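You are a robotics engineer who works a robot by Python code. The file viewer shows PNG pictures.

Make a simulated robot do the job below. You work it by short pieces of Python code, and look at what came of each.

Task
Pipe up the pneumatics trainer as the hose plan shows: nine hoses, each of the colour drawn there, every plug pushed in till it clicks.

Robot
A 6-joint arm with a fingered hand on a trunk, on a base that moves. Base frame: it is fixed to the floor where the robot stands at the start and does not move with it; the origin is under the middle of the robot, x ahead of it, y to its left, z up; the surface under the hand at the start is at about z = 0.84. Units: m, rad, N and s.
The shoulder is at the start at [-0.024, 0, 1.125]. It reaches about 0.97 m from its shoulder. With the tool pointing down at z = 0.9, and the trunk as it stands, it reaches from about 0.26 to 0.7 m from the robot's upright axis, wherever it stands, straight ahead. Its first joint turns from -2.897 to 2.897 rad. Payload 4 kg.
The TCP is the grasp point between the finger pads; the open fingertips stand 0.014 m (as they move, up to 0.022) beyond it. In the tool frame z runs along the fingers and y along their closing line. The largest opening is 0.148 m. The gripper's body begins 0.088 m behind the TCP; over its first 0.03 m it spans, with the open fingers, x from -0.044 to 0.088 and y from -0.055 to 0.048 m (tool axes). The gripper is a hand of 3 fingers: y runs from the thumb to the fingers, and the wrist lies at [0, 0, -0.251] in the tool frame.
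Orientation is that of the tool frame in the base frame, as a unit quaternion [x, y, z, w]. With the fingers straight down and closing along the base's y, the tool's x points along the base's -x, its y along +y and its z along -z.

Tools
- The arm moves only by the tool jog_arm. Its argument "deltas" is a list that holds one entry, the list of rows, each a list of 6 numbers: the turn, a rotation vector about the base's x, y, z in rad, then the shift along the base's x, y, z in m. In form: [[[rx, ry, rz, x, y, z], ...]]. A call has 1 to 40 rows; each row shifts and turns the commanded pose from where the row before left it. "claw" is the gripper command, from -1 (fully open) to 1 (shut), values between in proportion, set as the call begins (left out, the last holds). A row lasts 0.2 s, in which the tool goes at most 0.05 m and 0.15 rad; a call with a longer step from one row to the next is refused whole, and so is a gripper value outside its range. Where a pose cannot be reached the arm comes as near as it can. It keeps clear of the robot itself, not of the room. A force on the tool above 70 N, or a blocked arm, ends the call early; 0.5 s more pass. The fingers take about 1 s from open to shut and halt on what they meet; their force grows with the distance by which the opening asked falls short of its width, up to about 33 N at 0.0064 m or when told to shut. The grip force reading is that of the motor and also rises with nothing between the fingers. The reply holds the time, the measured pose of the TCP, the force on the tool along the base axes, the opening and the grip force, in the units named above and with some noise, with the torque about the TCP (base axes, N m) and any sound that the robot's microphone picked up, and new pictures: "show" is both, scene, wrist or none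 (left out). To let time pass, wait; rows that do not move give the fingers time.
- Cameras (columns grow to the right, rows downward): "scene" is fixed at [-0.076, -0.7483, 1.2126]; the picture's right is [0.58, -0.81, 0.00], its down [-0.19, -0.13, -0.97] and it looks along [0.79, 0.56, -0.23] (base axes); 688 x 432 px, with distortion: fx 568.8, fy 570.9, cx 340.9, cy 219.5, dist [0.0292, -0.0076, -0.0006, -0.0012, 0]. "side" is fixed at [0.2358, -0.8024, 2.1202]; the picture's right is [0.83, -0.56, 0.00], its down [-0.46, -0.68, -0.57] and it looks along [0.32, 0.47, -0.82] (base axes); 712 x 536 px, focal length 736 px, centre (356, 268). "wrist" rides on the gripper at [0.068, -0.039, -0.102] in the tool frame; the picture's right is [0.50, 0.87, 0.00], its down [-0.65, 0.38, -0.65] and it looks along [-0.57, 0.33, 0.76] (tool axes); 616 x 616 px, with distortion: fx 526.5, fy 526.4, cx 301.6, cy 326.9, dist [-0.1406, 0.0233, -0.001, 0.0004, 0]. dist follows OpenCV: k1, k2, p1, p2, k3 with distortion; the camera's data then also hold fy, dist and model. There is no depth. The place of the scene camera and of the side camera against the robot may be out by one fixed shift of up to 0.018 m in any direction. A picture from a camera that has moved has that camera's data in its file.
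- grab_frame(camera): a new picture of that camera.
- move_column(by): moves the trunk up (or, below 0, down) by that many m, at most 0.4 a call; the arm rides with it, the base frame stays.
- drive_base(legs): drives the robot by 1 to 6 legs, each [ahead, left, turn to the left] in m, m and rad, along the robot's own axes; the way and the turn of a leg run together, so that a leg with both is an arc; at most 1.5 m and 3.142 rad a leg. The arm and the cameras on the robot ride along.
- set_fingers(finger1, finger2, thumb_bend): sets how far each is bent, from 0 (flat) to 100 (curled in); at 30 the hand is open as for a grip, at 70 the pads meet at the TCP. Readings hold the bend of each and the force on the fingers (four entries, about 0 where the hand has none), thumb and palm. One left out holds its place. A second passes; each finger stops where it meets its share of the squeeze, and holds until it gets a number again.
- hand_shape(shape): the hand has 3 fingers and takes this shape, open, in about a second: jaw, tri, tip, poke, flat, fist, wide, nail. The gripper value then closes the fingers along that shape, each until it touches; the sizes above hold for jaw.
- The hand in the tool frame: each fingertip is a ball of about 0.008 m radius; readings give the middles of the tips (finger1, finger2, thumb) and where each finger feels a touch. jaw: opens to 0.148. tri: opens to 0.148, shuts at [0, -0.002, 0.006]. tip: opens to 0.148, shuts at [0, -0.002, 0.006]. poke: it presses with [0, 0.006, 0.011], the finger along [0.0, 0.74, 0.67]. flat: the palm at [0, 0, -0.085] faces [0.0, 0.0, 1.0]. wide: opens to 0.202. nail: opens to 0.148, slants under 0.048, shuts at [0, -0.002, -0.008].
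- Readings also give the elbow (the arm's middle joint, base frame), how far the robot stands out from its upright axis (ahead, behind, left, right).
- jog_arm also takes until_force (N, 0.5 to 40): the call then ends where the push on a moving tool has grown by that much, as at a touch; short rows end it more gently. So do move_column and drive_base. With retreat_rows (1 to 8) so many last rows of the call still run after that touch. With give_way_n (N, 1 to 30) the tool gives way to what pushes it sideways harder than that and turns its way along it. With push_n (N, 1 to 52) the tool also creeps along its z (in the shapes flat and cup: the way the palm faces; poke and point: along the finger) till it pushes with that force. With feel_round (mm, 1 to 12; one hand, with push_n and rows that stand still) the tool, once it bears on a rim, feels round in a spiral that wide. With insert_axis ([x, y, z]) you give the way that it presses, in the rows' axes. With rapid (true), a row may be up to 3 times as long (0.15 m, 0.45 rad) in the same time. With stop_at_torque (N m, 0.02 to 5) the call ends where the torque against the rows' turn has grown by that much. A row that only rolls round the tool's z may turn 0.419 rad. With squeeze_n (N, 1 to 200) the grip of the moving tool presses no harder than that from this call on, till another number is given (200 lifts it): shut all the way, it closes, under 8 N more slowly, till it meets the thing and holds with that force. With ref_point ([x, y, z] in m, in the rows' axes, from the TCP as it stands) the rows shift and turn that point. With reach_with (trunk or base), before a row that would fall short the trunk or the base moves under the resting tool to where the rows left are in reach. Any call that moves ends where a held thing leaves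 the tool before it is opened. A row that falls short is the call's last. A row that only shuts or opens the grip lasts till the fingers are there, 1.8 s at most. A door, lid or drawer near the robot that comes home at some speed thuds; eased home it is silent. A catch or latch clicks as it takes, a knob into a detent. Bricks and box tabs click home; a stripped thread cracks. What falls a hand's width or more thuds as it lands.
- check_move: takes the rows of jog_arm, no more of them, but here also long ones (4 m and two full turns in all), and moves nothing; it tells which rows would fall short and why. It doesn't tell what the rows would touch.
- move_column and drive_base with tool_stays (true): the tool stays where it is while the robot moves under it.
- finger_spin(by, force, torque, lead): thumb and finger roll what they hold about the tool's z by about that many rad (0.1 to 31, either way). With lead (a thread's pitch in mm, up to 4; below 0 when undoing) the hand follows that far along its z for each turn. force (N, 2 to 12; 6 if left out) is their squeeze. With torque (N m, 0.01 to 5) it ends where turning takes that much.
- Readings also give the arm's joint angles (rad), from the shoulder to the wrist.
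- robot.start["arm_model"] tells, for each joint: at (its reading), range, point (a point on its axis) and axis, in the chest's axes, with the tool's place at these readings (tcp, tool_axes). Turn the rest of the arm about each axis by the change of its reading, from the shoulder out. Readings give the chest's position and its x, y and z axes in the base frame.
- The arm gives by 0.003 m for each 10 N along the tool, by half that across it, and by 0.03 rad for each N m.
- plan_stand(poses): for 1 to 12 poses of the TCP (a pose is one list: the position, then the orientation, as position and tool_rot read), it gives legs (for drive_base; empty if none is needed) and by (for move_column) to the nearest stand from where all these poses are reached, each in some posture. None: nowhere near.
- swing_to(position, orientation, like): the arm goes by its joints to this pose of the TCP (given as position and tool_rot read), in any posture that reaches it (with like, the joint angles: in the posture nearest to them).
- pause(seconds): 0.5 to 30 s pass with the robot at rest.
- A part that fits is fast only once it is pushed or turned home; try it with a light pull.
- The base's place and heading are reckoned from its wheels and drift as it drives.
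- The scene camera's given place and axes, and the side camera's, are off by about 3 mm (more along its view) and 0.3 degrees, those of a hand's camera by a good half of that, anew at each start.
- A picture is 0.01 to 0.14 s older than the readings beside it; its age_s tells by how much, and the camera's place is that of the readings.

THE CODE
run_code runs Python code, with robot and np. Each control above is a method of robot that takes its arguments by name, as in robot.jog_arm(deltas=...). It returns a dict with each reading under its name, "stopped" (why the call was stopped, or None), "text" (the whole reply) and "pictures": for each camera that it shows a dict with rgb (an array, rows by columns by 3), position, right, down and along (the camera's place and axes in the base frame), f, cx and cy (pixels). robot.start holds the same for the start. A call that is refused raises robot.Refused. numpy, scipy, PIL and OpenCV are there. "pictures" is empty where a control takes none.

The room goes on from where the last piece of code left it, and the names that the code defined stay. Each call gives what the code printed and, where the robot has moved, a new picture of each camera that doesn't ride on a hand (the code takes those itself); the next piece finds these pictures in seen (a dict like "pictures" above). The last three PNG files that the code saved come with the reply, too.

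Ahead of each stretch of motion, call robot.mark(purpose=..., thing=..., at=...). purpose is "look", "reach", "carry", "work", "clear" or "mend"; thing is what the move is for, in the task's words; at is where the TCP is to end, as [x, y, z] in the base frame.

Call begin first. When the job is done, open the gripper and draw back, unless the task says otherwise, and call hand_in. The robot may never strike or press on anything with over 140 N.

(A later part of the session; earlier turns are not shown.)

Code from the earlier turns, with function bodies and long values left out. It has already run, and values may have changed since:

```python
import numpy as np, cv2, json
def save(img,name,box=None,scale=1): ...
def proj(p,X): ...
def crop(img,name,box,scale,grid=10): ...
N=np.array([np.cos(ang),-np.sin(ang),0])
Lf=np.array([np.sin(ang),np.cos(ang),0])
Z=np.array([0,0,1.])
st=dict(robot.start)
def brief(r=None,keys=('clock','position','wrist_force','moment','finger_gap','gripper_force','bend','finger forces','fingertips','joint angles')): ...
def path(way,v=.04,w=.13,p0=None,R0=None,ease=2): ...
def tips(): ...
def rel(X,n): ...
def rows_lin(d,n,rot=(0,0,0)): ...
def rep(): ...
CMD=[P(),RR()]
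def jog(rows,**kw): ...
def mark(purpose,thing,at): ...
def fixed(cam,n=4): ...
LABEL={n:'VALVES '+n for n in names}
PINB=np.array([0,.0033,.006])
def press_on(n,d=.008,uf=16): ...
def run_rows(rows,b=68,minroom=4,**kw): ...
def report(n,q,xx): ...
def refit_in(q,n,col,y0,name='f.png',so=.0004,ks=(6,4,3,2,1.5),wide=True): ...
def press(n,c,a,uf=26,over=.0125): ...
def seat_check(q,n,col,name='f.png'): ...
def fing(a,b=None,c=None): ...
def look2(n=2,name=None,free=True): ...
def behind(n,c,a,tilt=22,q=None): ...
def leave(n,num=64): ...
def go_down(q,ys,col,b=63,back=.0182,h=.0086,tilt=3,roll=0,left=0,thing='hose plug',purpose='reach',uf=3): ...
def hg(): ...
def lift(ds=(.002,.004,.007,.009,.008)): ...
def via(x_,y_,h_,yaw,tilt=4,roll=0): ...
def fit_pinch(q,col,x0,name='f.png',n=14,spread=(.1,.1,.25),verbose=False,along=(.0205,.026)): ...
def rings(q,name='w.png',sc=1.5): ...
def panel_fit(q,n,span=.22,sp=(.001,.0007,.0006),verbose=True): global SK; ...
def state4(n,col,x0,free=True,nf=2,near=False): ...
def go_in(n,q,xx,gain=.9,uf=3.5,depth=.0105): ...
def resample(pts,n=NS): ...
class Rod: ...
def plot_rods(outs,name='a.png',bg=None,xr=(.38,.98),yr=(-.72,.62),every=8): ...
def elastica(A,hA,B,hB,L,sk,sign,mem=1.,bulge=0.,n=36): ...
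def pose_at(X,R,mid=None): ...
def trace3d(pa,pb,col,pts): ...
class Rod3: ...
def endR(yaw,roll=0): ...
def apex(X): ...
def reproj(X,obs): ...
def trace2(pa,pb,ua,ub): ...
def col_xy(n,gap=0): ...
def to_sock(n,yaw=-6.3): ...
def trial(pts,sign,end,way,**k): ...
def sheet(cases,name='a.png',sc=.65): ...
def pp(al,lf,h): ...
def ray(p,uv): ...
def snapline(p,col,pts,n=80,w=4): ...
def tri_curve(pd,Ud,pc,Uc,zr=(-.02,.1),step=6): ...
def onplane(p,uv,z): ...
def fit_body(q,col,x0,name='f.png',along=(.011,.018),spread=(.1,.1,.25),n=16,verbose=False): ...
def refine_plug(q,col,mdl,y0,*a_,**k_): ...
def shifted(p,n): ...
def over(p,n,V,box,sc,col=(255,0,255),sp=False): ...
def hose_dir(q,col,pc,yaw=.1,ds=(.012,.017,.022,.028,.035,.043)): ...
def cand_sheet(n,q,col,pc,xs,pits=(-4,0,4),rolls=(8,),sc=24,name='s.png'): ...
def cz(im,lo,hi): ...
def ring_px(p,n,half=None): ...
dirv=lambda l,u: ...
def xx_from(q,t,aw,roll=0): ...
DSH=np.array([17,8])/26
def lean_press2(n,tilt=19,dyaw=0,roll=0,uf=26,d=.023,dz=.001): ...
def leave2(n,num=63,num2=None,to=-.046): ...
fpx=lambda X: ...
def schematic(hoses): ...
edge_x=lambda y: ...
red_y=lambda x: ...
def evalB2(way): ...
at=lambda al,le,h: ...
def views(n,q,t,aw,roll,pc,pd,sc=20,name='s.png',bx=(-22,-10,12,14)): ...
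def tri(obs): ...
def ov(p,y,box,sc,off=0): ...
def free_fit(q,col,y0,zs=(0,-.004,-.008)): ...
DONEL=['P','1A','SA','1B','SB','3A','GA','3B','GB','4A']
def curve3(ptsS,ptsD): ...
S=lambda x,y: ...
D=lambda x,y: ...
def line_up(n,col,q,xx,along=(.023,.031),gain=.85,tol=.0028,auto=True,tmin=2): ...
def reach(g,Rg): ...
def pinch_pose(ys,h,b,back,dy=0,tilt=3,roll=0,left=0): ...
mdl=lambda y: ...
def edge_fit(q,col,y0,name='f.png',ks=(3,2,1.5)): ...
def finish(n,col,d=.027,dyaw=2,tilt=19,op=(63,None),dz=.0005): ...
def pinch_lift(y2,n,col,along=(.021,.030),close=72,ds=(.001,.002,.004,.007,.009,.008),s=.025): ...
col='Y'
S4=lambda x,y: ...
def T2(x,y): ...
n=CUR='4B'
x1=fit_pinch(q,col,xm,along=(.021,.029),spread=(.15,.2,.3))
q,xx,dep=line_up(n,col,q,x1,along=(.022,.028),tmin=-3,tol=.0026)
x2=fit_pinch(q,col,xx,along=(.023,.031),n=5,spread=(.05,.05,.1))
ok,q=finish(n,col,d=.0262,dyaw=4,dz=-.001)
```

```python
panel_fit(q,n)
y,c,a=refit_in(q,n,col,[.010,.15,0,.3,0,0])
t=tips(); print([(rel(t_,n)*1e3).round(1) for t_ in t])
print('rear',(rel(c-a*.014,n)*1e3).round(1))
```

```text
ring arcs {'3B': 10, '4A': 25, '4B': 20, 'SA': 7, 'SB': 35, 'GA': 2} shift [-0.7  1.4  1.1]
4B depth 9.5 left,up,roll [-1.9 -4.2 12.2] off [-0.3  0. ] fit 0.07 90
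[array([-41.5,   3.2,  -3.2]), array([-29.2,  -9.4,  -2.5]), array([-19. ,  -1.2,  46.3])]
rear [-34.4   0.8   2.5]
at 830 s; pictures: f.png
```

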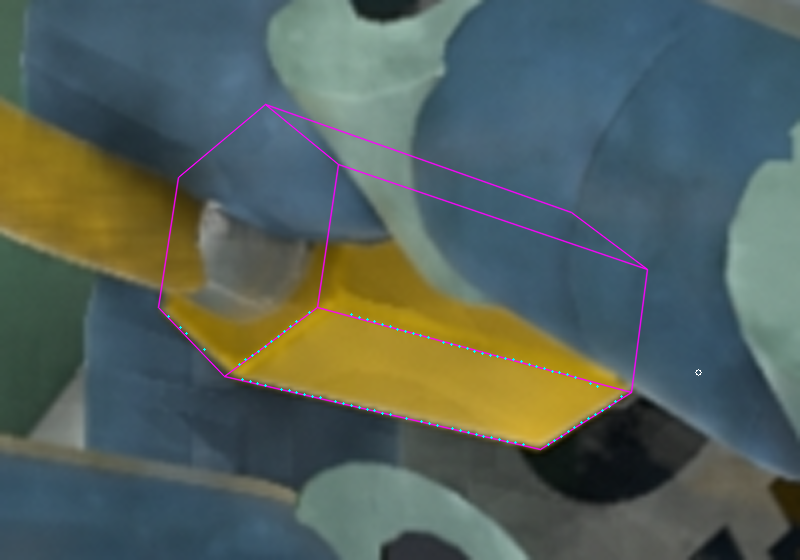

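```python
mark('work','plug into '+LABEL[n],CMD[0]+N*.008)
sn=press_on(n,d=.008,uf=10); print('snap',sn)
if sn:
    leave2(n); q=look2(2,'w.png'); seat_check(q,n,col); DONEL.append(n)
else:
    q=look2(2,'w.png',free=False); panel_fit(q,n); y,c,a=refit_in(q,n,col,y); print([(rel(t_,n)*1e3).round(1) for t_ in tips()])
```

```text
stopped: None | clock: 830.9 | wrist_force: [-21.2, -0.6, 0.4] | bend: [73.0, 72.0, 100.0] | finger forces: [15.2, 10.8, 0.1, 0.0, 0.0, 0.0] | fingertips: [[0.0109, -0.0151, 0.0017], [-0.0045, -0.0024, 0.0029], [0.0006, 0.0277, -0.0385]]
  >> ['touch: [[0.0131, -0.0102, -0.0012], [-0.0009, -0.0002, 0.0003], -]', "joints allow a turn about the tool's z of: [3.665, -2.094]"]
   tips rel [-34.6  -3.2  -5. ] thumb [-12.9  -4.2  45.3] F(N,L,Z) [-21.   -2.9   0.4]
snap False
   ring arcs {'3B': 16, '4A': 25, '4B': 20, 'SA': 8, 'SB': 36, 'GA': 5} shift [-1.7  0.6  0.6]
4B depth 9.4 left,up,roll [-2.6 -3.4 12.3] off [-0.1  0.1] fit 0.07 93
[array([-40.4,   4.8,  -6. ]), array([-26.8,  -9.6,  -3.1]), array([-11.9,  -3.4,  45.7])]
at 831 s; pictures: scene, side, w.png, f.png
```

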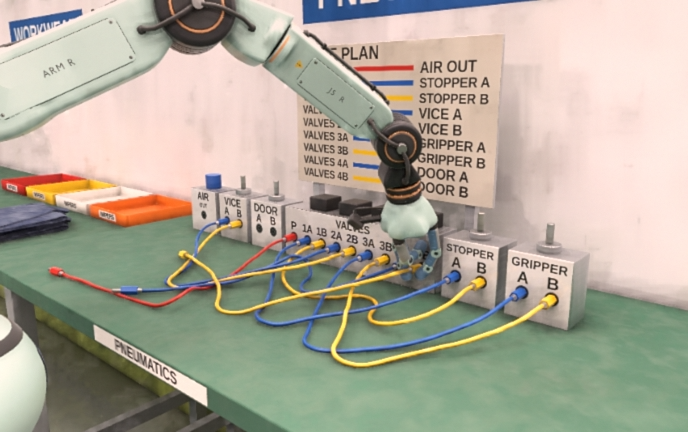

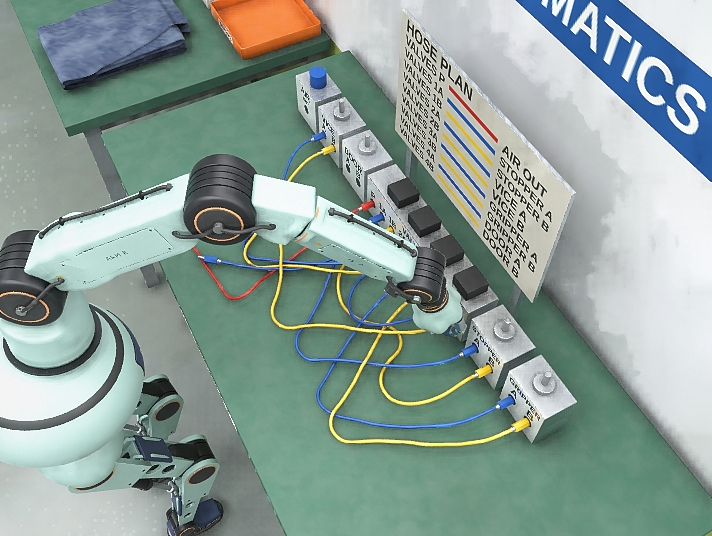

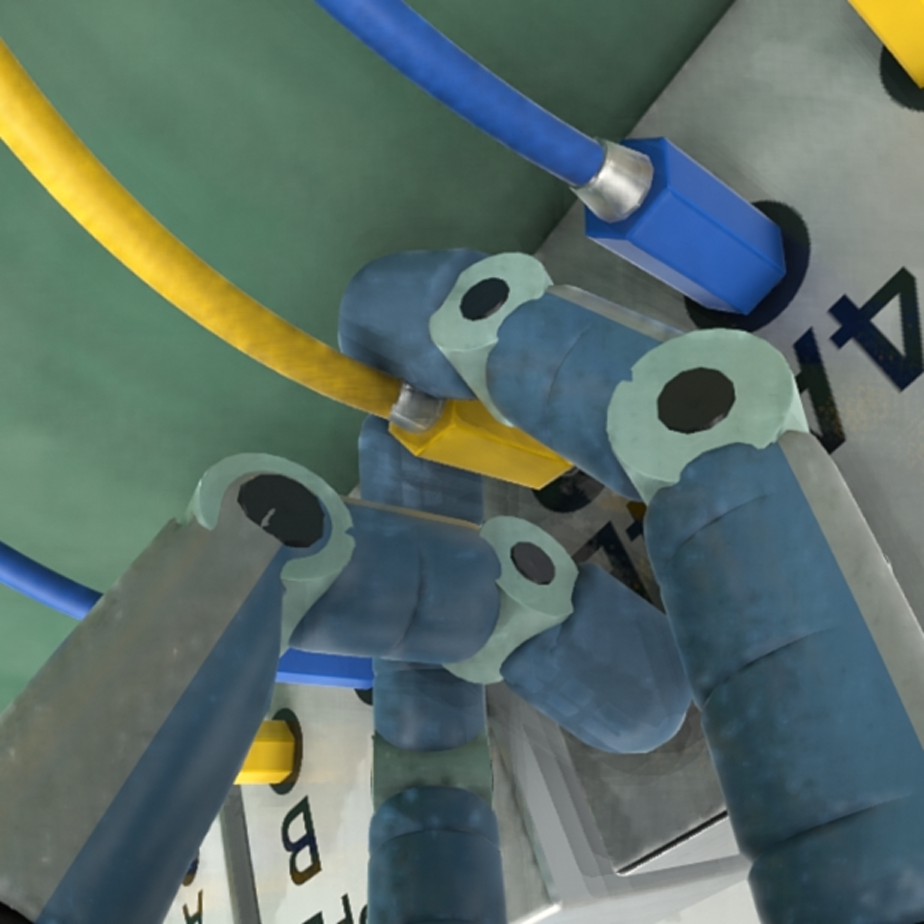

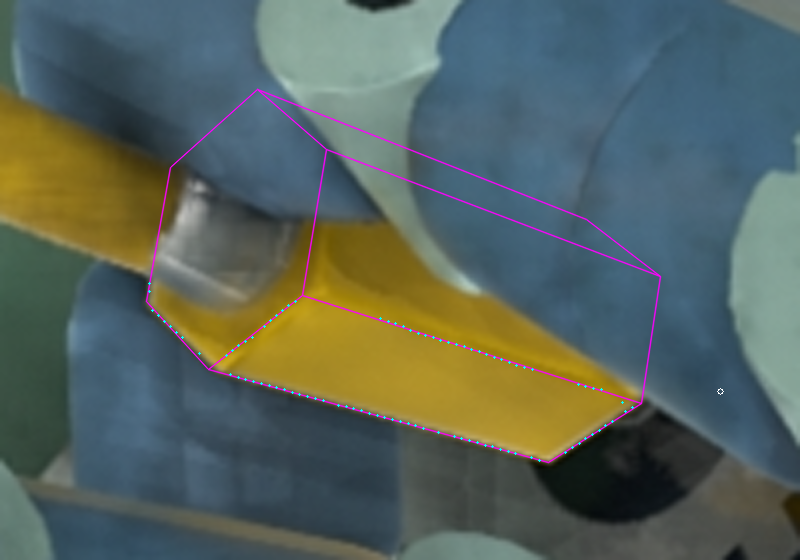

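```python
mark('mend','plug in '+LABEL[n],CMD[0]-N*.02)
jog(rows_lin(-N*.009,3)); rep(); print(st['fingertips'],st['finger forces'])
fing(71,64); rep(); print(st['fingertips'],st['finger forces'])
jog(rows_lin(-N*.008+Z*.002,3)); fing(65,64); rep(); print(st['fingertips'],st['finger forces'])
q=look2(2,'w.png'); panel_fit(q,n); y,c,a=refit_in(q,n,col,y); print([(rel(t_,n)*1e3).round(1) for t_ in tips()],'rear',(rel(c-a*.014,n)*1e3).round(1), 'PINB',(rel(CMD[0]+CMD[1]@PINB,n)*1e3).round(1))
```

```text
tips rel [-18.5  -0.9  -6.2] thumb [-16.8   0.   43.5] F(N,L,Z) [-3.7  3.5 -5.4]
[[0.0075, 0.0078, 0.0054], [-0.0088, 0.0109, 0.0063], [0.0001, 0.0268, -0.0407]] [15.1, 8.7, 0.1, 0.1, 0.1, 0.0]
   tips rel [-19.1  -3.6  -5.4] thumb [-16.3  -0.6  45.1] F(N,L,Z) [-6.8  4.5 -0.7]
[[0.0081, 0.0025, 0.0055], [-0.0133, 0.0156, 0.0089], [0.0001, 0.0281, -0.0397]] [10.6, 4.2, 0.0, 0.0, 0.0, 0.1]
   tips rel [-24.4   0.2   2.2] thumb [-21.    0.7  49.3] F(N,L,Z) [ 0.7  0.8 -0.3]
[[0.0176, 0.01, 0.0062], [-0.017, 0.0094, 0.0058], [0.0003, 0.0282, -0.0375]] [0.9, 0.1, 0.1, 0.0, 0.0, 0.1]
   ring arcs {'3B': 15, '4A': 28, '4B': 25, 'SA': 6, 'SB': 38, 'GA': 12} shift [-2.2  0.6  0.9]
4B depth 7.0 left,up,roll [ 3.5  3.5 13. ] off [0.1 0.6] fit 0.07 114
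[array([-24.7,  17.4,   1.8]), array([-22.9, -17.2,   2.1]), array([-20.4,   0.6,  49.1])] rear [-36.9  -2.1  -1.7] PINB [-31.6  -2.5  -1. ]
at 836 s; pictures: scene, side, w.png, f.png
```

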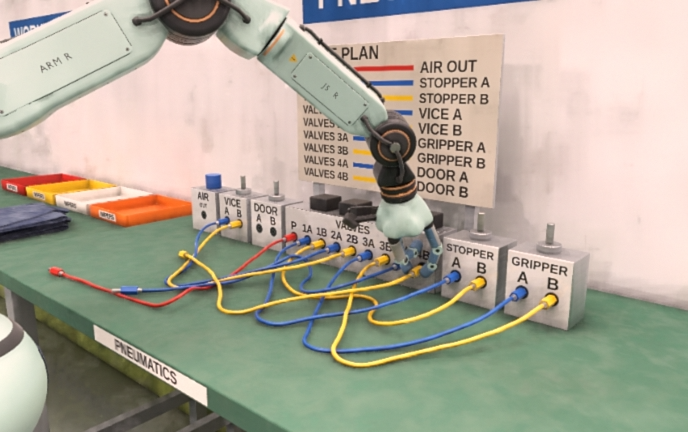

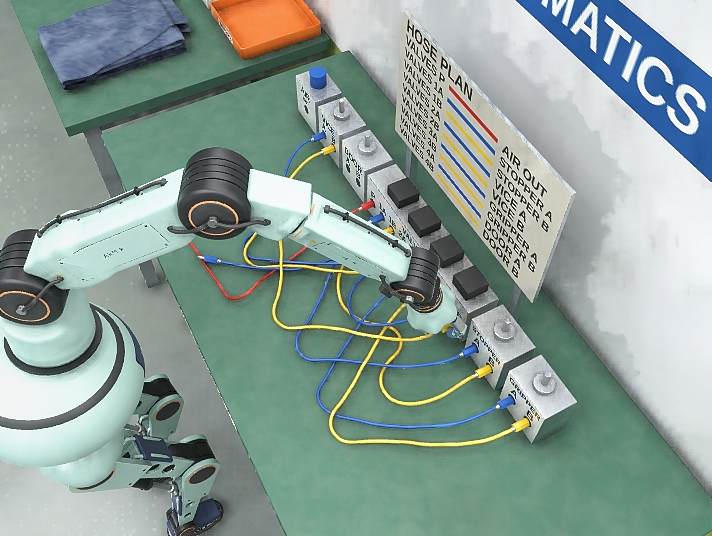

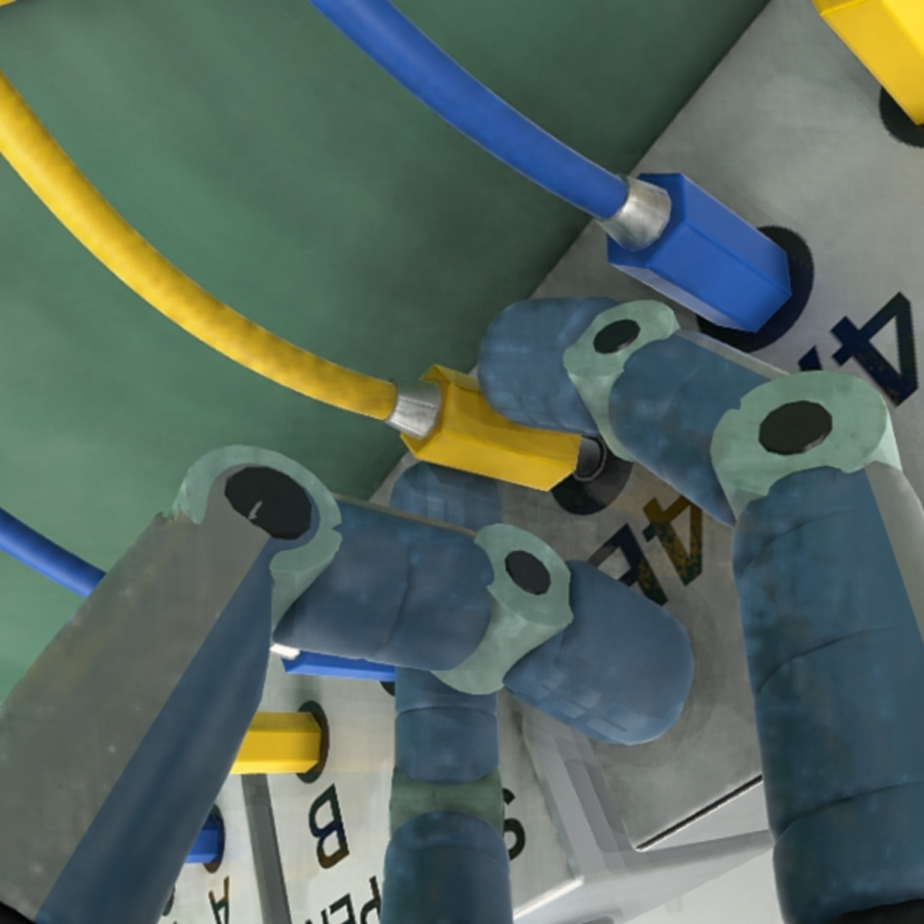

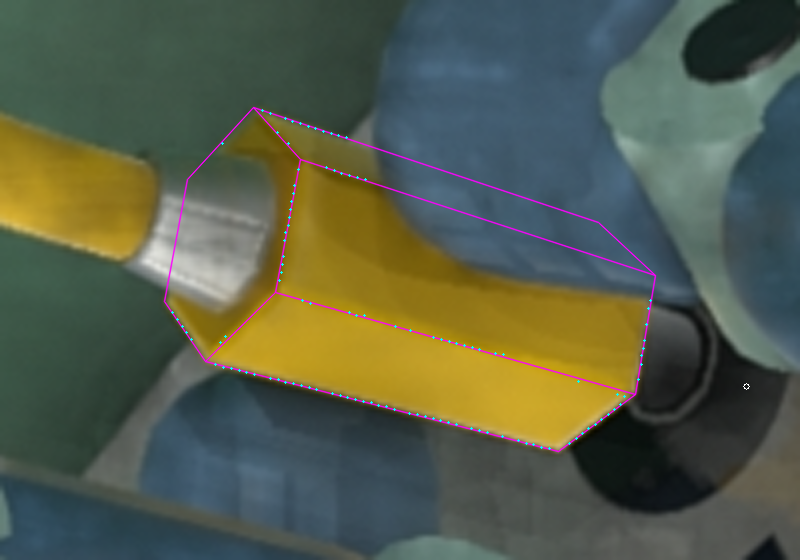

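```python
behind(n,c,a,tilt=21,q=q); print(st['fingertips'],st['finger forces'])
q=look2(2,'w.png',free=False); panel_fit(q,n); y,c,a=refit_in(q,n,col,y,wide=False); print([(rel(t_,n)*1e3).round(1) for t_ in tips()],'rear',(rel(c-a*.014,n)*1e3).round(1), 'PINB',(rel(CMD[0]+CMD[1]@PINB,n)*1e3).round(1))
```

```text
room [np.float64(30.3), np.float64(32.8)]
   tips rel [-44.8  -3.8  -3.3] thumb [-39.3  -2.7  48.7] F(N,L,Z) [1.  0.5 0.5]
[[0.0087, 0.0042, 0.0063], [-0.0093, 0.0048, 0.0061], [0.0003, 0.028, -0.0406]] [1.8, 0.1, 0.1, 0.1, 0.2, 0.0]
   ring arcs {'4A': 38, '4B': 16, 'SB': 9, 'GA': 34} shift [-1.6  0.2  0.9]
4B depth 6.6 left,up,roll [ 1.9  3.4 10.5] off [-0.  0.] fit 0.03 68
[array([-45.7,   5.5,  -3.7]), array([-45.1, -12.4,  -3.1]), array([-40. ,  -2.4,  48.7])] rear [-37.3  -1.2  -2.2] PINB [-47.6  -3.   -3.1]
at 839 s; pictures: scene, side, w.png, f.png
```

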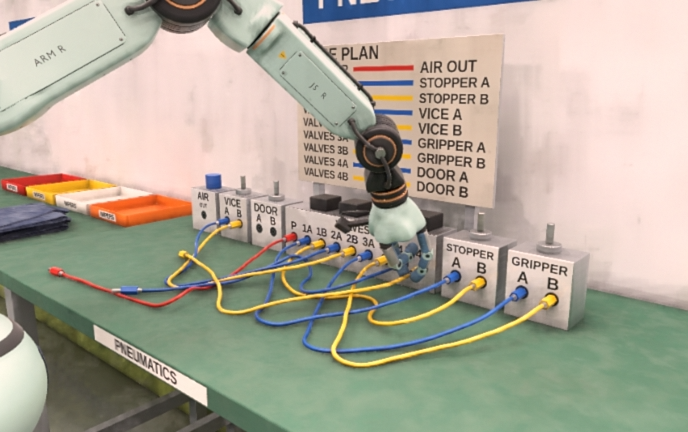

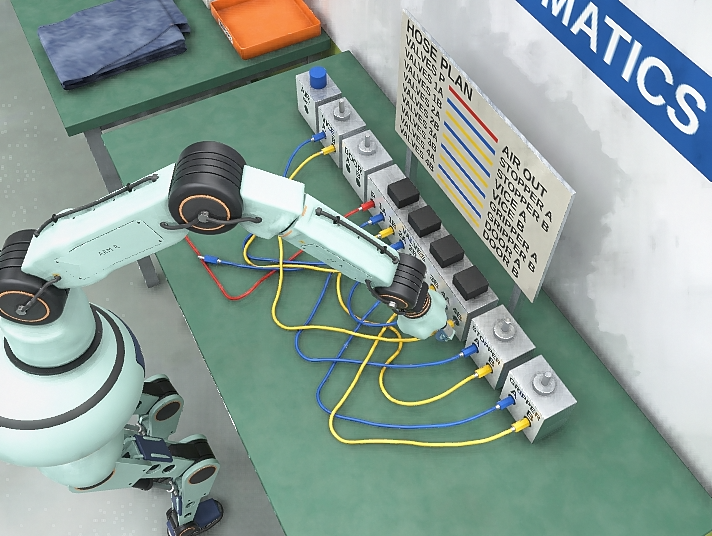

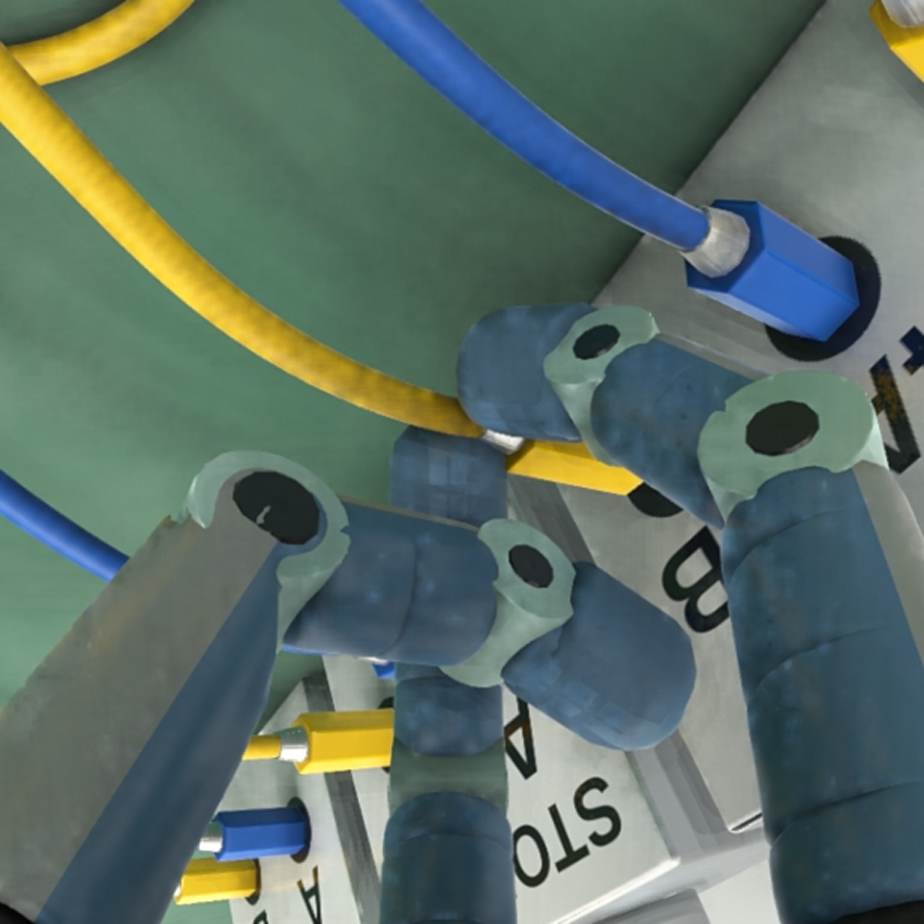

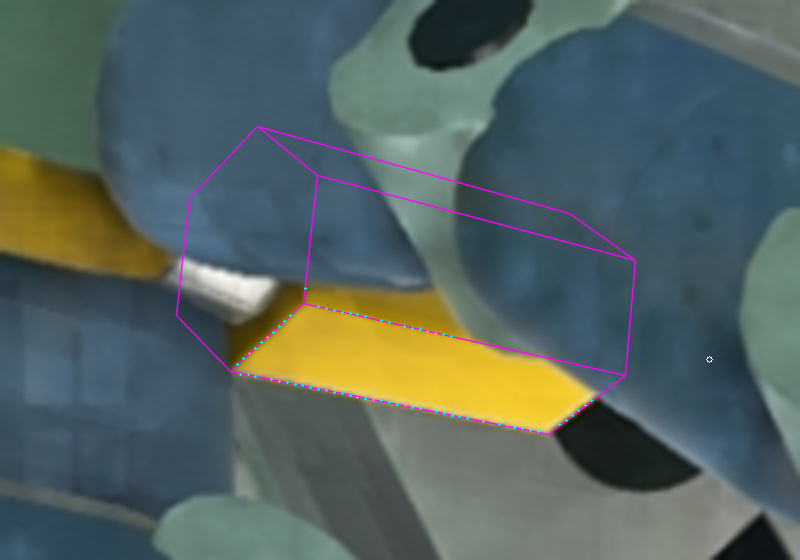

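```python
sn=press(n,c,a); print('snap',sn)
if sn:
    leave2(n); q=look2(2,'w.png'); seat_check(q,n,col); DONEL.append(n)
else:
    q=look2(2,'w.png',free=False); panel_fit(q,n); y,c,a=refit_in(q,n,col,y+np.r_[.005,0,0,0,0,0]); print([(rel(t_,n)*1e3).round(1) for t_ in tips()])
```

```text
stopped: stopped in row 2: the held thing left the tool; the commanded pose is now the measured one | clock: 839.6 | wrist_force: [-1.0, 3.6, 0.1] | bend: [71.0, 66.0, 100.0] | finger forces: [4.4, 0.1, 0.1, 0.0, 0.0, 0.0] | fingertips: [[0.0056, 0.0033, 0.0062], [-0.0137, 0.0037, 0.0068], [0.0003, 0.028, -0.0406]]
  >> ['touch: [[0.0052, 0.0112, 0.0078], -, -]', "joints allow a turn about the tool's z of: [3.84, -2.094]", 'stopped in row 2: the held thing left the tool; the commanded pose is now the measured one']
   tips rel [-45.4  -5.9  -3.7] thumb [-39.1  -1.1  49. ] F(N,L,Z) [-1.4  3.5  0.1]
snap False
   ring arcs {'4A': 36, 'SB': 4, 'GA': 28} shift [-1.5  0.7  0. ]
4B depth 10.3 left,up,roll [13.8 12.4 22.3] off [-0.1  0.1] fit 0.06 39
[array([-45.8,   3.3,  -2.6]), array([-45.1, -16. ,  -2.9]), array([-39.2,  -1.5,  49.9])]
at 840 s; pictures: scene, side, w.png, f.png
```

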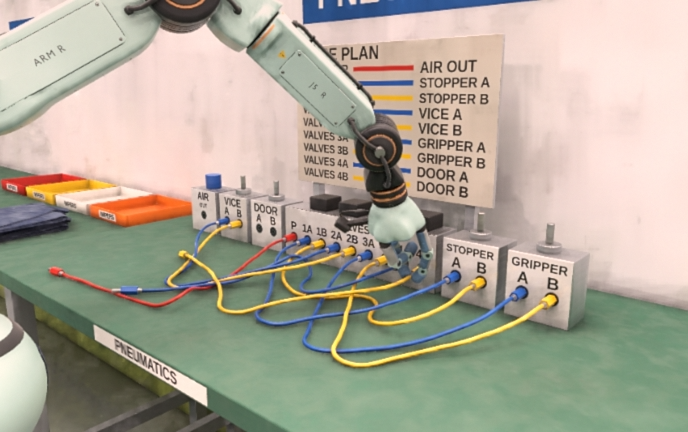

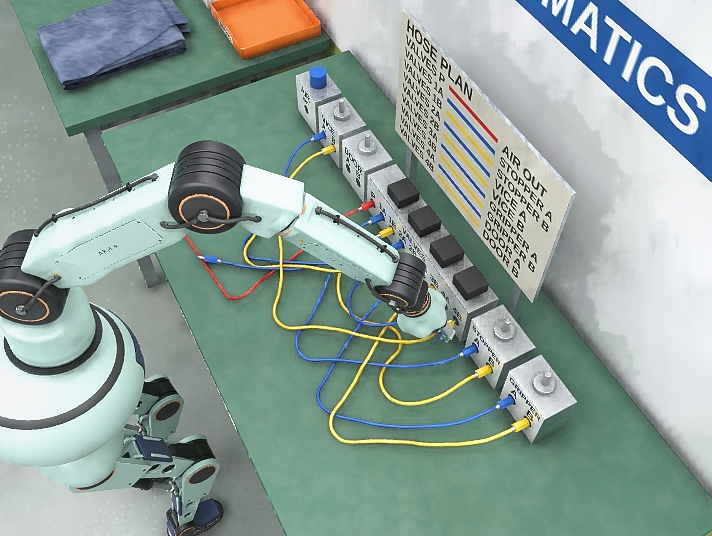

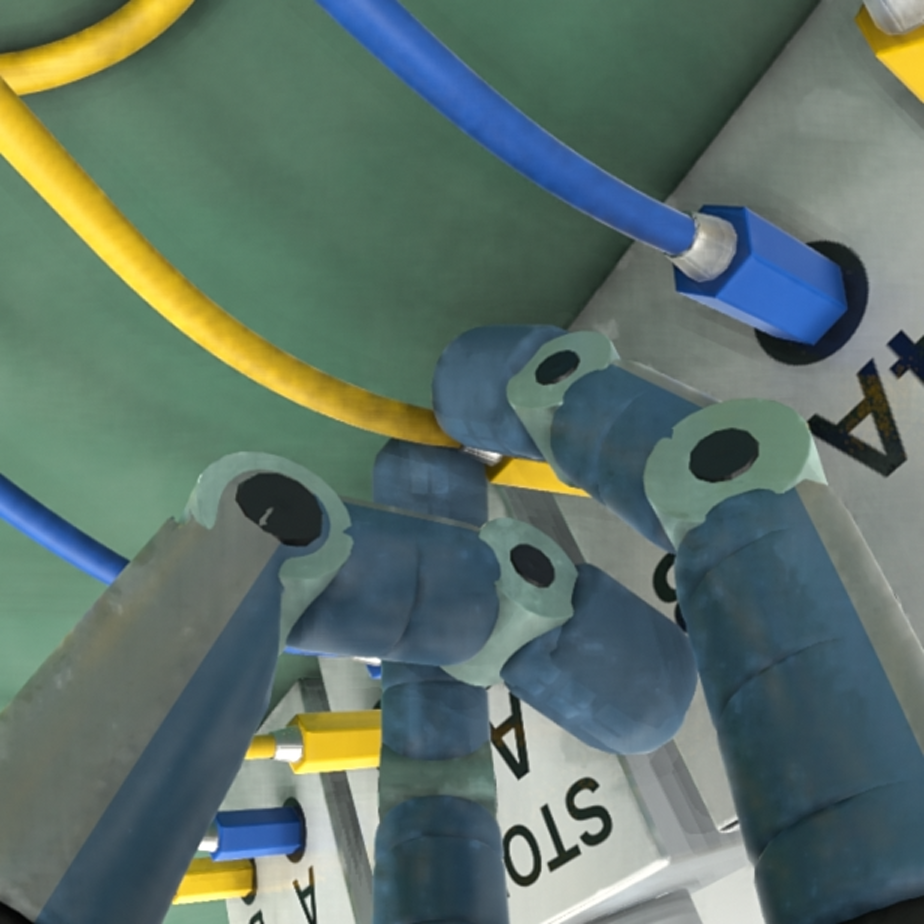

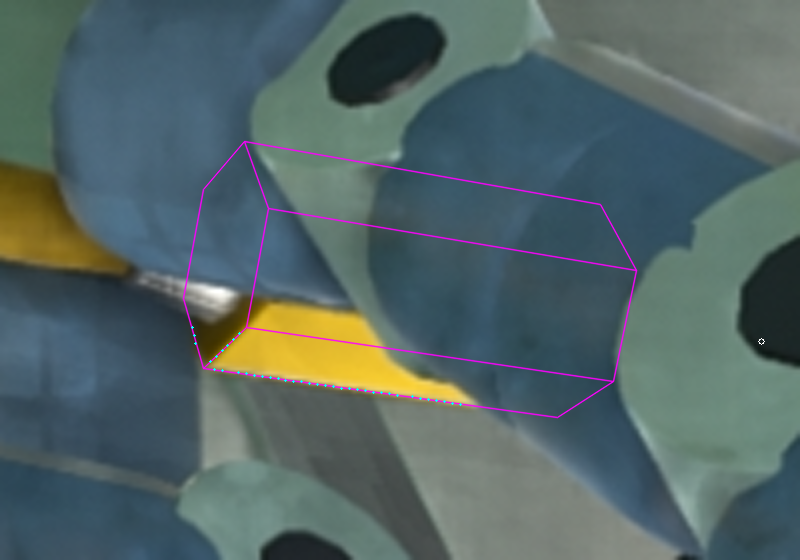

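```python
mark('work','plug into '+LABEL[n],CMD[0]+Lf*.003+Z*.002)
jog(rows_lin(Lf*.003+Z*.0015-N*.0005,2)); fing(70,70); rep(); print(st['fingertips'],st['finger forces'],st['bend'])
q=look2(2,'w.png',free=False); panel_fit(q,n); y,c,a=refit_in(q,n,col,[.007,.03,.05,.19,0,0],wide=False); print([(rel(t_,n)*1e3).round(1) for t_ in tips()],'rear',(rel(c-a*.014,n)*1e3).round(1), 'PINB',(rel(CMD[0]+CMD[1]@PINB,n)*1e3).round(1))
```

```text
tips rel [-45.1   2.2   0.3] thumb [-38.8  -0.2  50.5] F(N,L,Z) [ 0.7 -0.4 -0.5]
[[0.011, 0.0041, 0.0067], [-0.006, 0.0056, 0.0047], [-0.0005, 0.0284, -0.039]] [0.0, 2.5, 0.0, 0.0, 0.0, 0.0] [68.0, 70.0, 100.0]
   ring arcs {'4A': 35, '4B': 18, 'SB': 23, 'GA': 27} shift [-1.   0.3  0.5]
4B depth 7.2 left,up,roll [-3.4  1.  10.9] off [ 0.2 -0. ] fit 0.04 66
[array([-45.9,  11.1,  -1.5]), array([-45.1,  -5.8,   1.1]), array([-39.3,   0.2,  49.9])] rear [-36.7   2.3  -0.7] PINB [-46.8   1.1  -1.4]
at 842 s; pictures: scene, side, w.png, f.png
```

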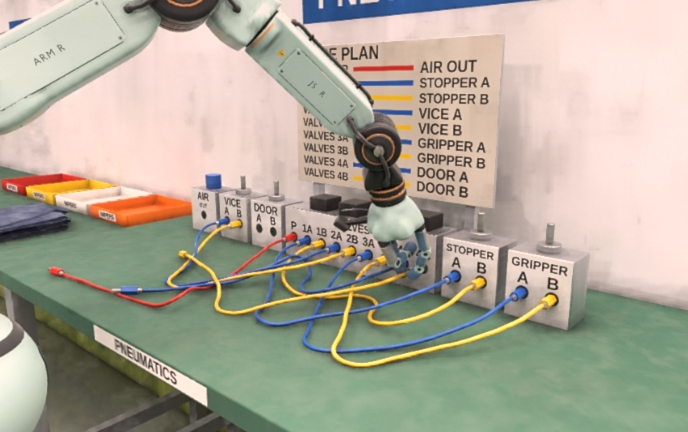

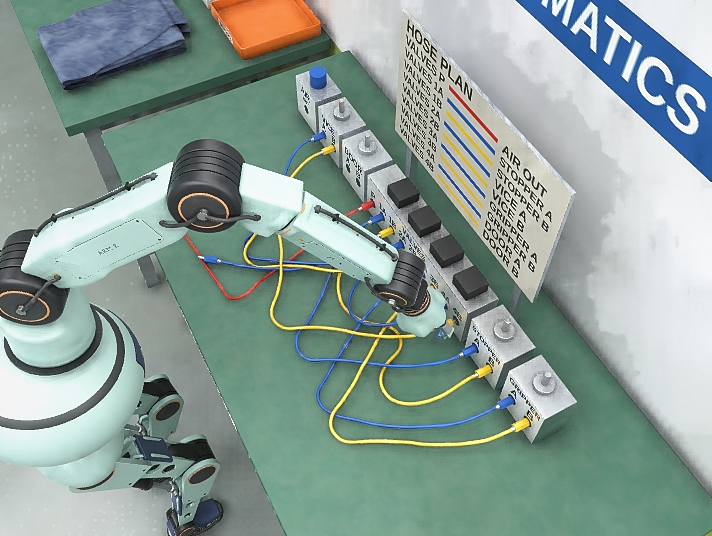

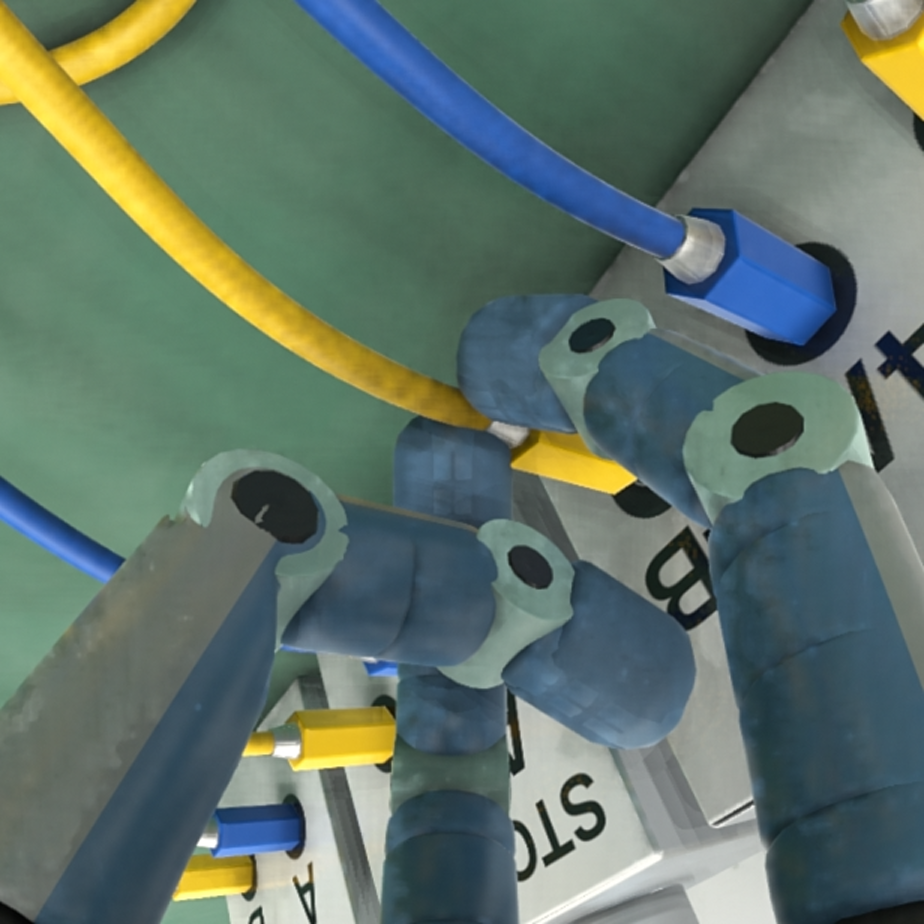

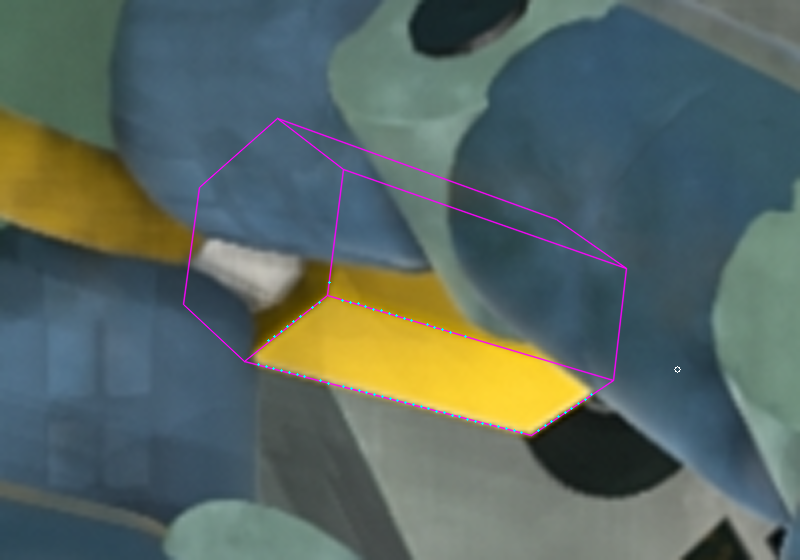

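```python
fing(72); rep(); print(st['fingertips'],st['finger forces'],st['bend'])
t=rel(tips()[:2].mean(0),n); lev=-(Lf*t[1]+Z*(t[2]+.0003))*.6
mark('work','plug into '+LABEL[n],CMD[0]+N*.012)
rows=rows_lin(N*.003+lev,2)+rows_lin(N*.0185,7)+[[0]*6]
r=jog(rows,until_force=26); brief(keys=('clock','wrist_force','bend','finger forces','fingertips')); rep(); sn='snap' in r['text']; print('snap',sn)
if sn:
    leave2(n); q=look2(2,'w.png'); seat_check(q,n,col); DONEL.append(n)
else:
    q=look2(2,'w.png',free=False); panel_fit(q,n); y,c,a=refit_in(q,n,col,[.010,0,0,.19,0,0],wide=False); print([(rel(t_,n)*1e3).round(1) for t_ in tips()])
```

```text
tips rel [-51.2   4.5  -0.9] thumb [-40.9   0.5  49.7] F(N,L,Z) [-0.4 -0.3 -0.8]
[[0.0121, 0.0004, 0.0063], [-0.004, 0.0014, 0.0032], [-0.0005, 0.0284, -0.039]] [0.0, 3.6, 0.1, 0.1, 0.1, 0.0] [69.0, 72.0, 100.0]
stopped: None | clock: 845.9 | wrist_force: [-14.9, 2.3, 0.6] | bend: [72.0, 72.0, 100.0] | finger forces: [11.2, 4.9, 0.0, 0.0, 0.1, 0.1] | fingertips: [[0.0044, -0.0013, 0.0038], [-0.0071, -0.0005, 0.0012], [-0.0002, 0.0295, -0.0371]]
  >> ['touch: [[0.0091, 0.0054, 0.0011], [-0.0053, 0.0048, 0.0041], -]', "joints allow a turn about the tool's z of: [3.665, -2.094]", 'heard: snap']
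   tips rel [-37.   -4.    0.4] thumb [-22.4  -2.4  48.1] F(N,L,Z) [-15.1   0.6   0.6]
snap True
   tips rel [-39.9  -3.    0.9] thumb [-39.2  -1.5  50.2] F(N,L,Z) [ 0.4 -0.2 -0.9]
[[0.016, 0.0114, 0.0065], [-0.018, 0.0101, 0.0064], [0.0002, 0.0288, -0.0394]]
4B ring pts 21 shift [ 0.2 -0.9] DEPTH 15.79 [-0.2 -0.5 19.4] [-0.16  0.14] fit 0.07 70
at 850 s; pictures: scene, side, w.png, f.png
```

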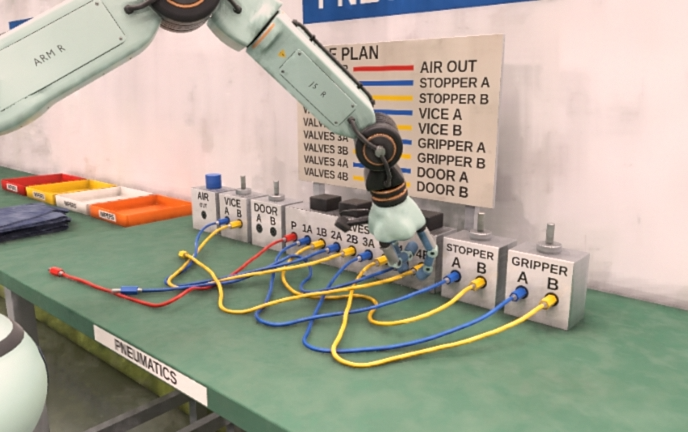

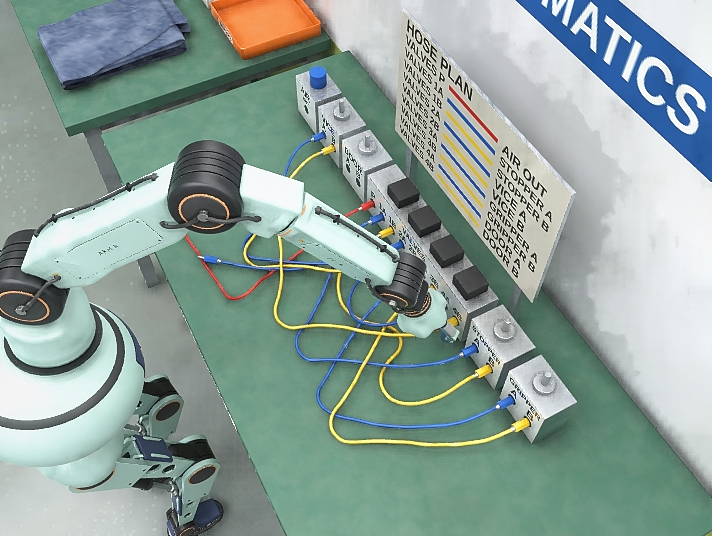

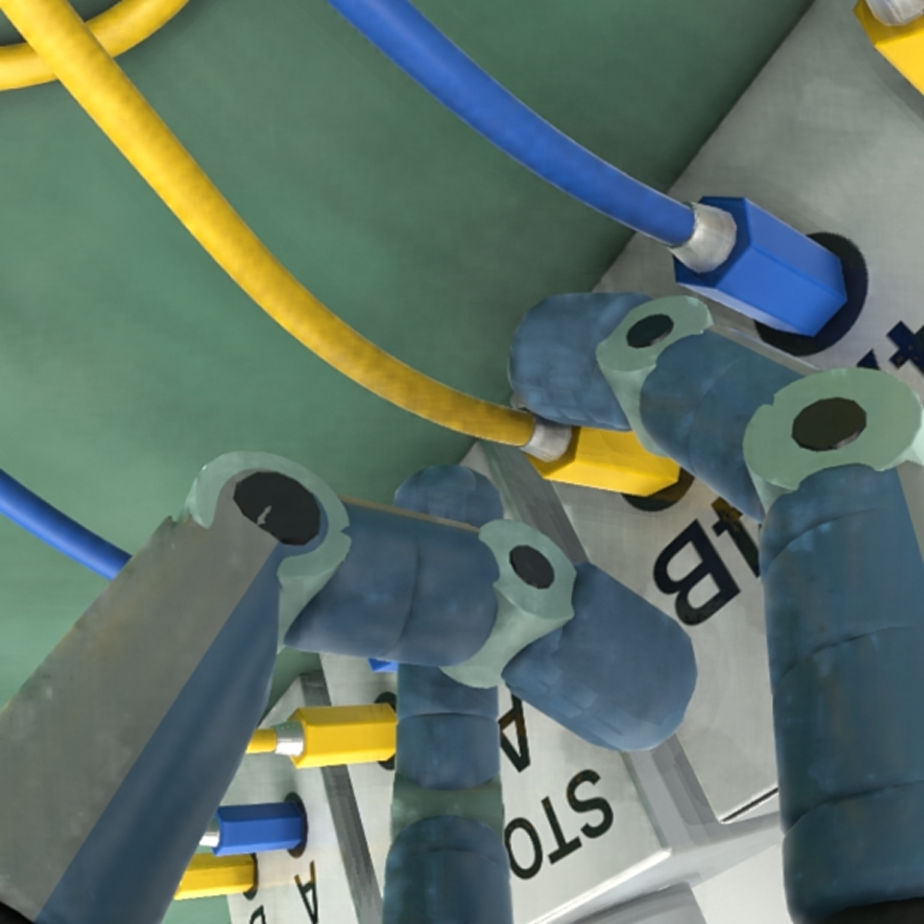

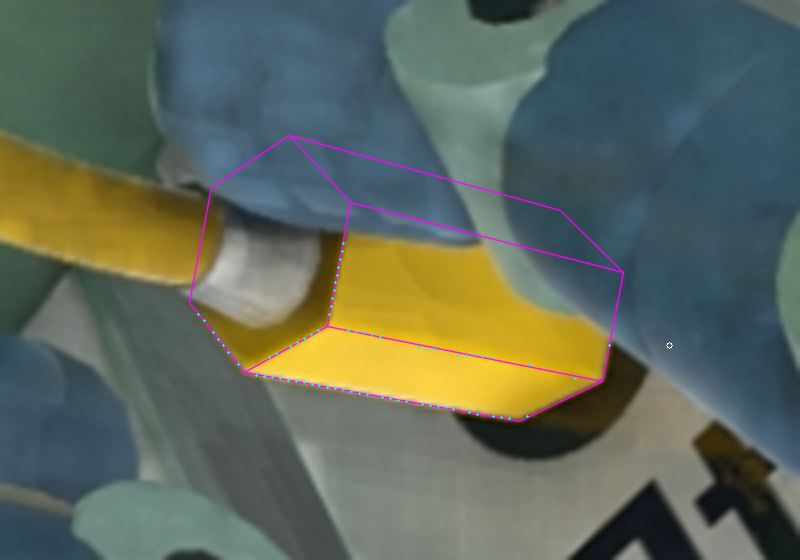

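```python
pc=fixed('scene'); pd=fixed('side')
save(crop(pc['rgb'],None,(140,190,320,320),6,0),'s.png'); save(crop(pd['rgb'],None,(190,120,420,340),4,0),'d.png')
```

```text
at 850 s; pictures: s.png, d.png
```

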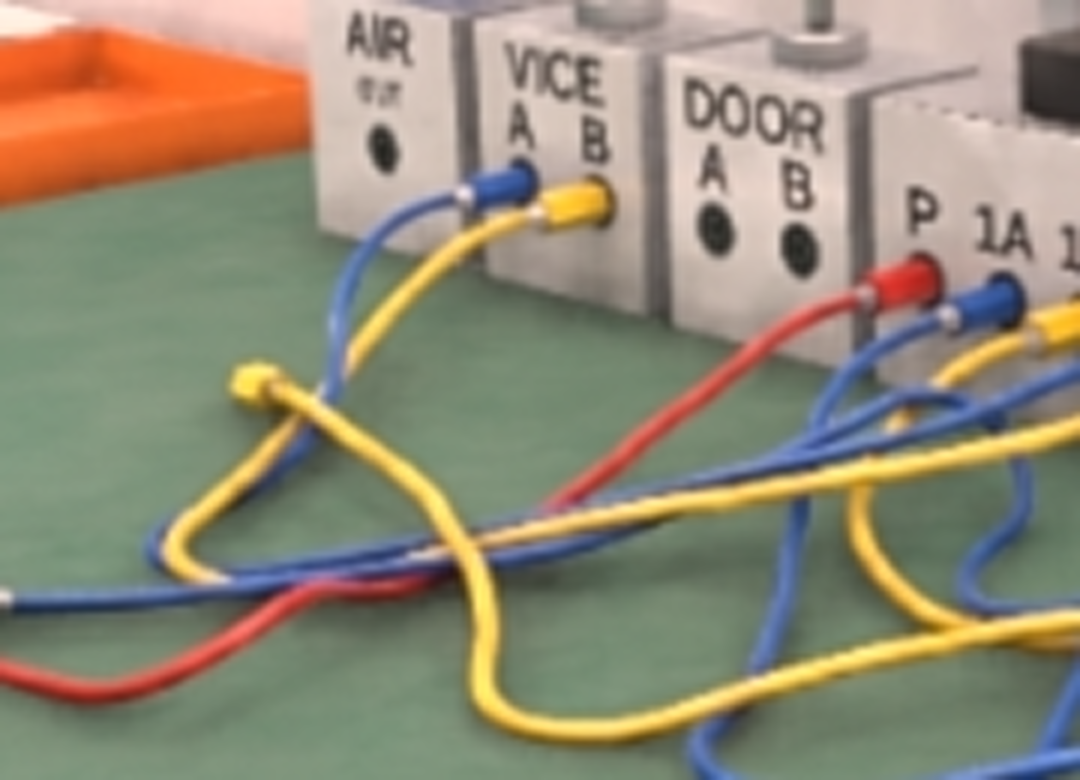

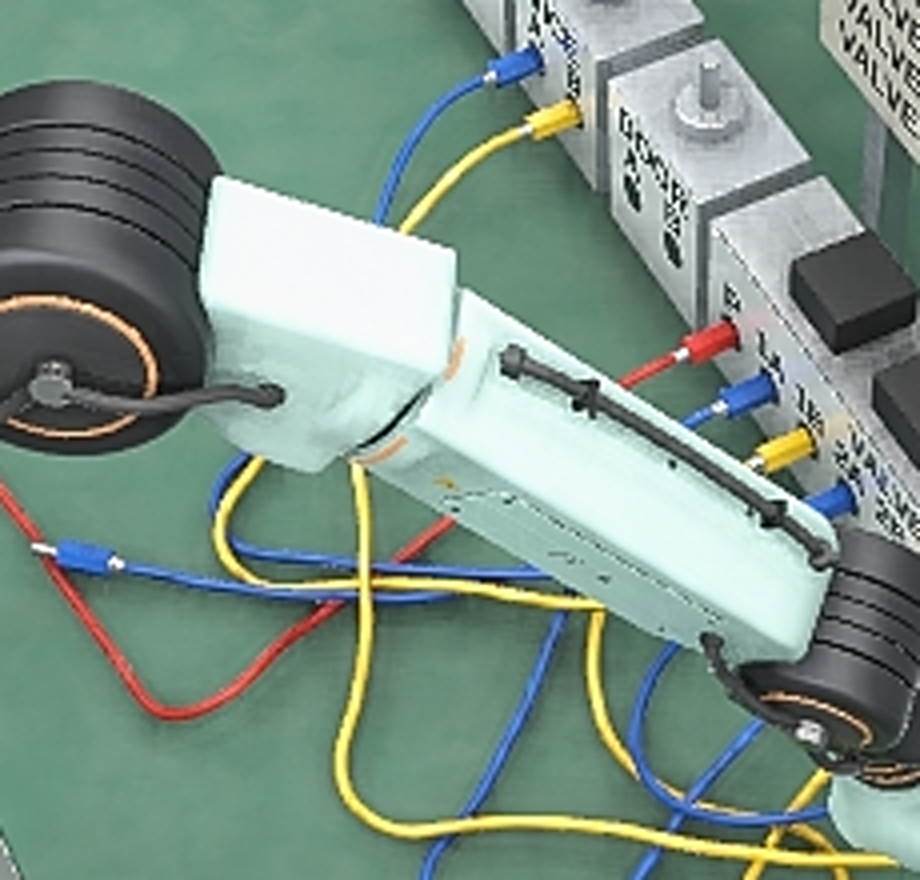

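```python
for z in (.849,.86,.87,.88,.89):
    X=onplane(pc,(182.3,253.8),z); print(z,X.round(4),(proj(pd,X)[0]+DSH).round(1))
# hose points
for uv_s in [(220.5,306),(220.5,295),(218.5,283),(212,272),(200,263),(190,256)]:
    print(uv_s,[ (z,(proj(pd,onplane(pc,uv_s,z))[0]+DSH).round(1).tolist(),onplane(pc,uv_s,z)[:2].round(3).tolist()) for z in (.845,.855,.865)])
print(DSH, st['joint angles'])
```

```text
0.849 [0.7114 0.226  0.849 ] [270.5 187.6]
0.86 [0.6875 0.1961 0.86  ] [267.6 197.3]
0.87 [0.6657 0.1689 0.87  ] [264.8 206.4]
0.88 [0.6439 0.1416 0.88  ] [262.  215.9]
0.89 [0.6221 0.1144 0.89  ] [259.  225.7]
(220.5, 306) [(0.845, [275.3, 310.7], [0.554, -0.061]), (0.855, [272.3, 318.9], [0.537, -0.08]), (0.865, [269.2, 327.3], [0.519, -0.099])]
(220.5, 295) [(0.845, [280.9, 289.1], [0.59, -0.022]), (0.855, [277.9, 297.4], [0.572, -0.042]), (0.865, [274.7, 306.0], [0.554, -0.062])]
(218.5, 283) [(0.845, [285.8, 263.4], [0.632, 0.028]), (0.855, [282.8, 271.8], [0.613, 0.007]), (0.865, [279.7, 280.5], [0.593, -0.015])]
(212, 272) [(0.845, [286.7, 236.9], [0.67, 0.087]), (0.855, [283.7, 245.4], [0.65, 0.064]), (0.865, [280.7, 254.2], [0.629, 0.041])]
(200, 263) [(0.845, [281.7, 212.2], [0.697, 0.153]), (0.855, [278.9, 220.8], [0.676, 0.128]), (0.865, [276.0, 229.7], [0.654, 0.103])]
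(190, 256) [(0.845, [277.1, 191.9], [0.719, 0.21]), (0.855, [274.4, 200.5], [0.697, 0.183]), (0.865, [271.6, 209.5], [0.675, 0.157])]
[0.6538 0.3077] [0.607, 0.785, 0.0, 1.424, 0.463, 0.541, -0.846]
at 850 s; pictures: none, as the robot has not moved
```

```python
n='DB'; CUR=n; col='Y'
ys=np.array([.703,.216,.853,np.radians(56),0,0])
g,Rg=pinch_pose(ys,.058,63,.014,0,3,0,0)
way=[(CMD[0]-N*.012+Z*.028,CMD[1]),via(.735,-.22,.115,8,10),via(.70,.08,.115,45,4),(g,Rg)]
mark('reach','yellow hose plug',g)
run_rows(path(way,.045,.13,p0=CMD[0],R0=CMD[1]),b=63)
q=look2(2,'w.png')
```

```text
15 rows, least room 33.0 every row is in reach
stopped: None | clock: 853.3 | wrist_force: [0.3, -0.9, 0.8] | bend: [63.0, 63.0, 100.0] | finger forces: [0.0, 0.0, 0.1, 0.0, 0.0, 0.0] | fingertips: [[0.0177, 0.0094, 0.0055], [-0.018, 0.0101, 0.0064], [-0.0004, 0.0275, -0.0379]] | joint angles: [-0.264, 0.529, 0.0, 1.794, 0.003, 0.649, -0.705]
  >> ["joints allow a turn about the tool's z of: [3.665, -2.269]"]
at 853 s; pictures: scene, side, w.png
```

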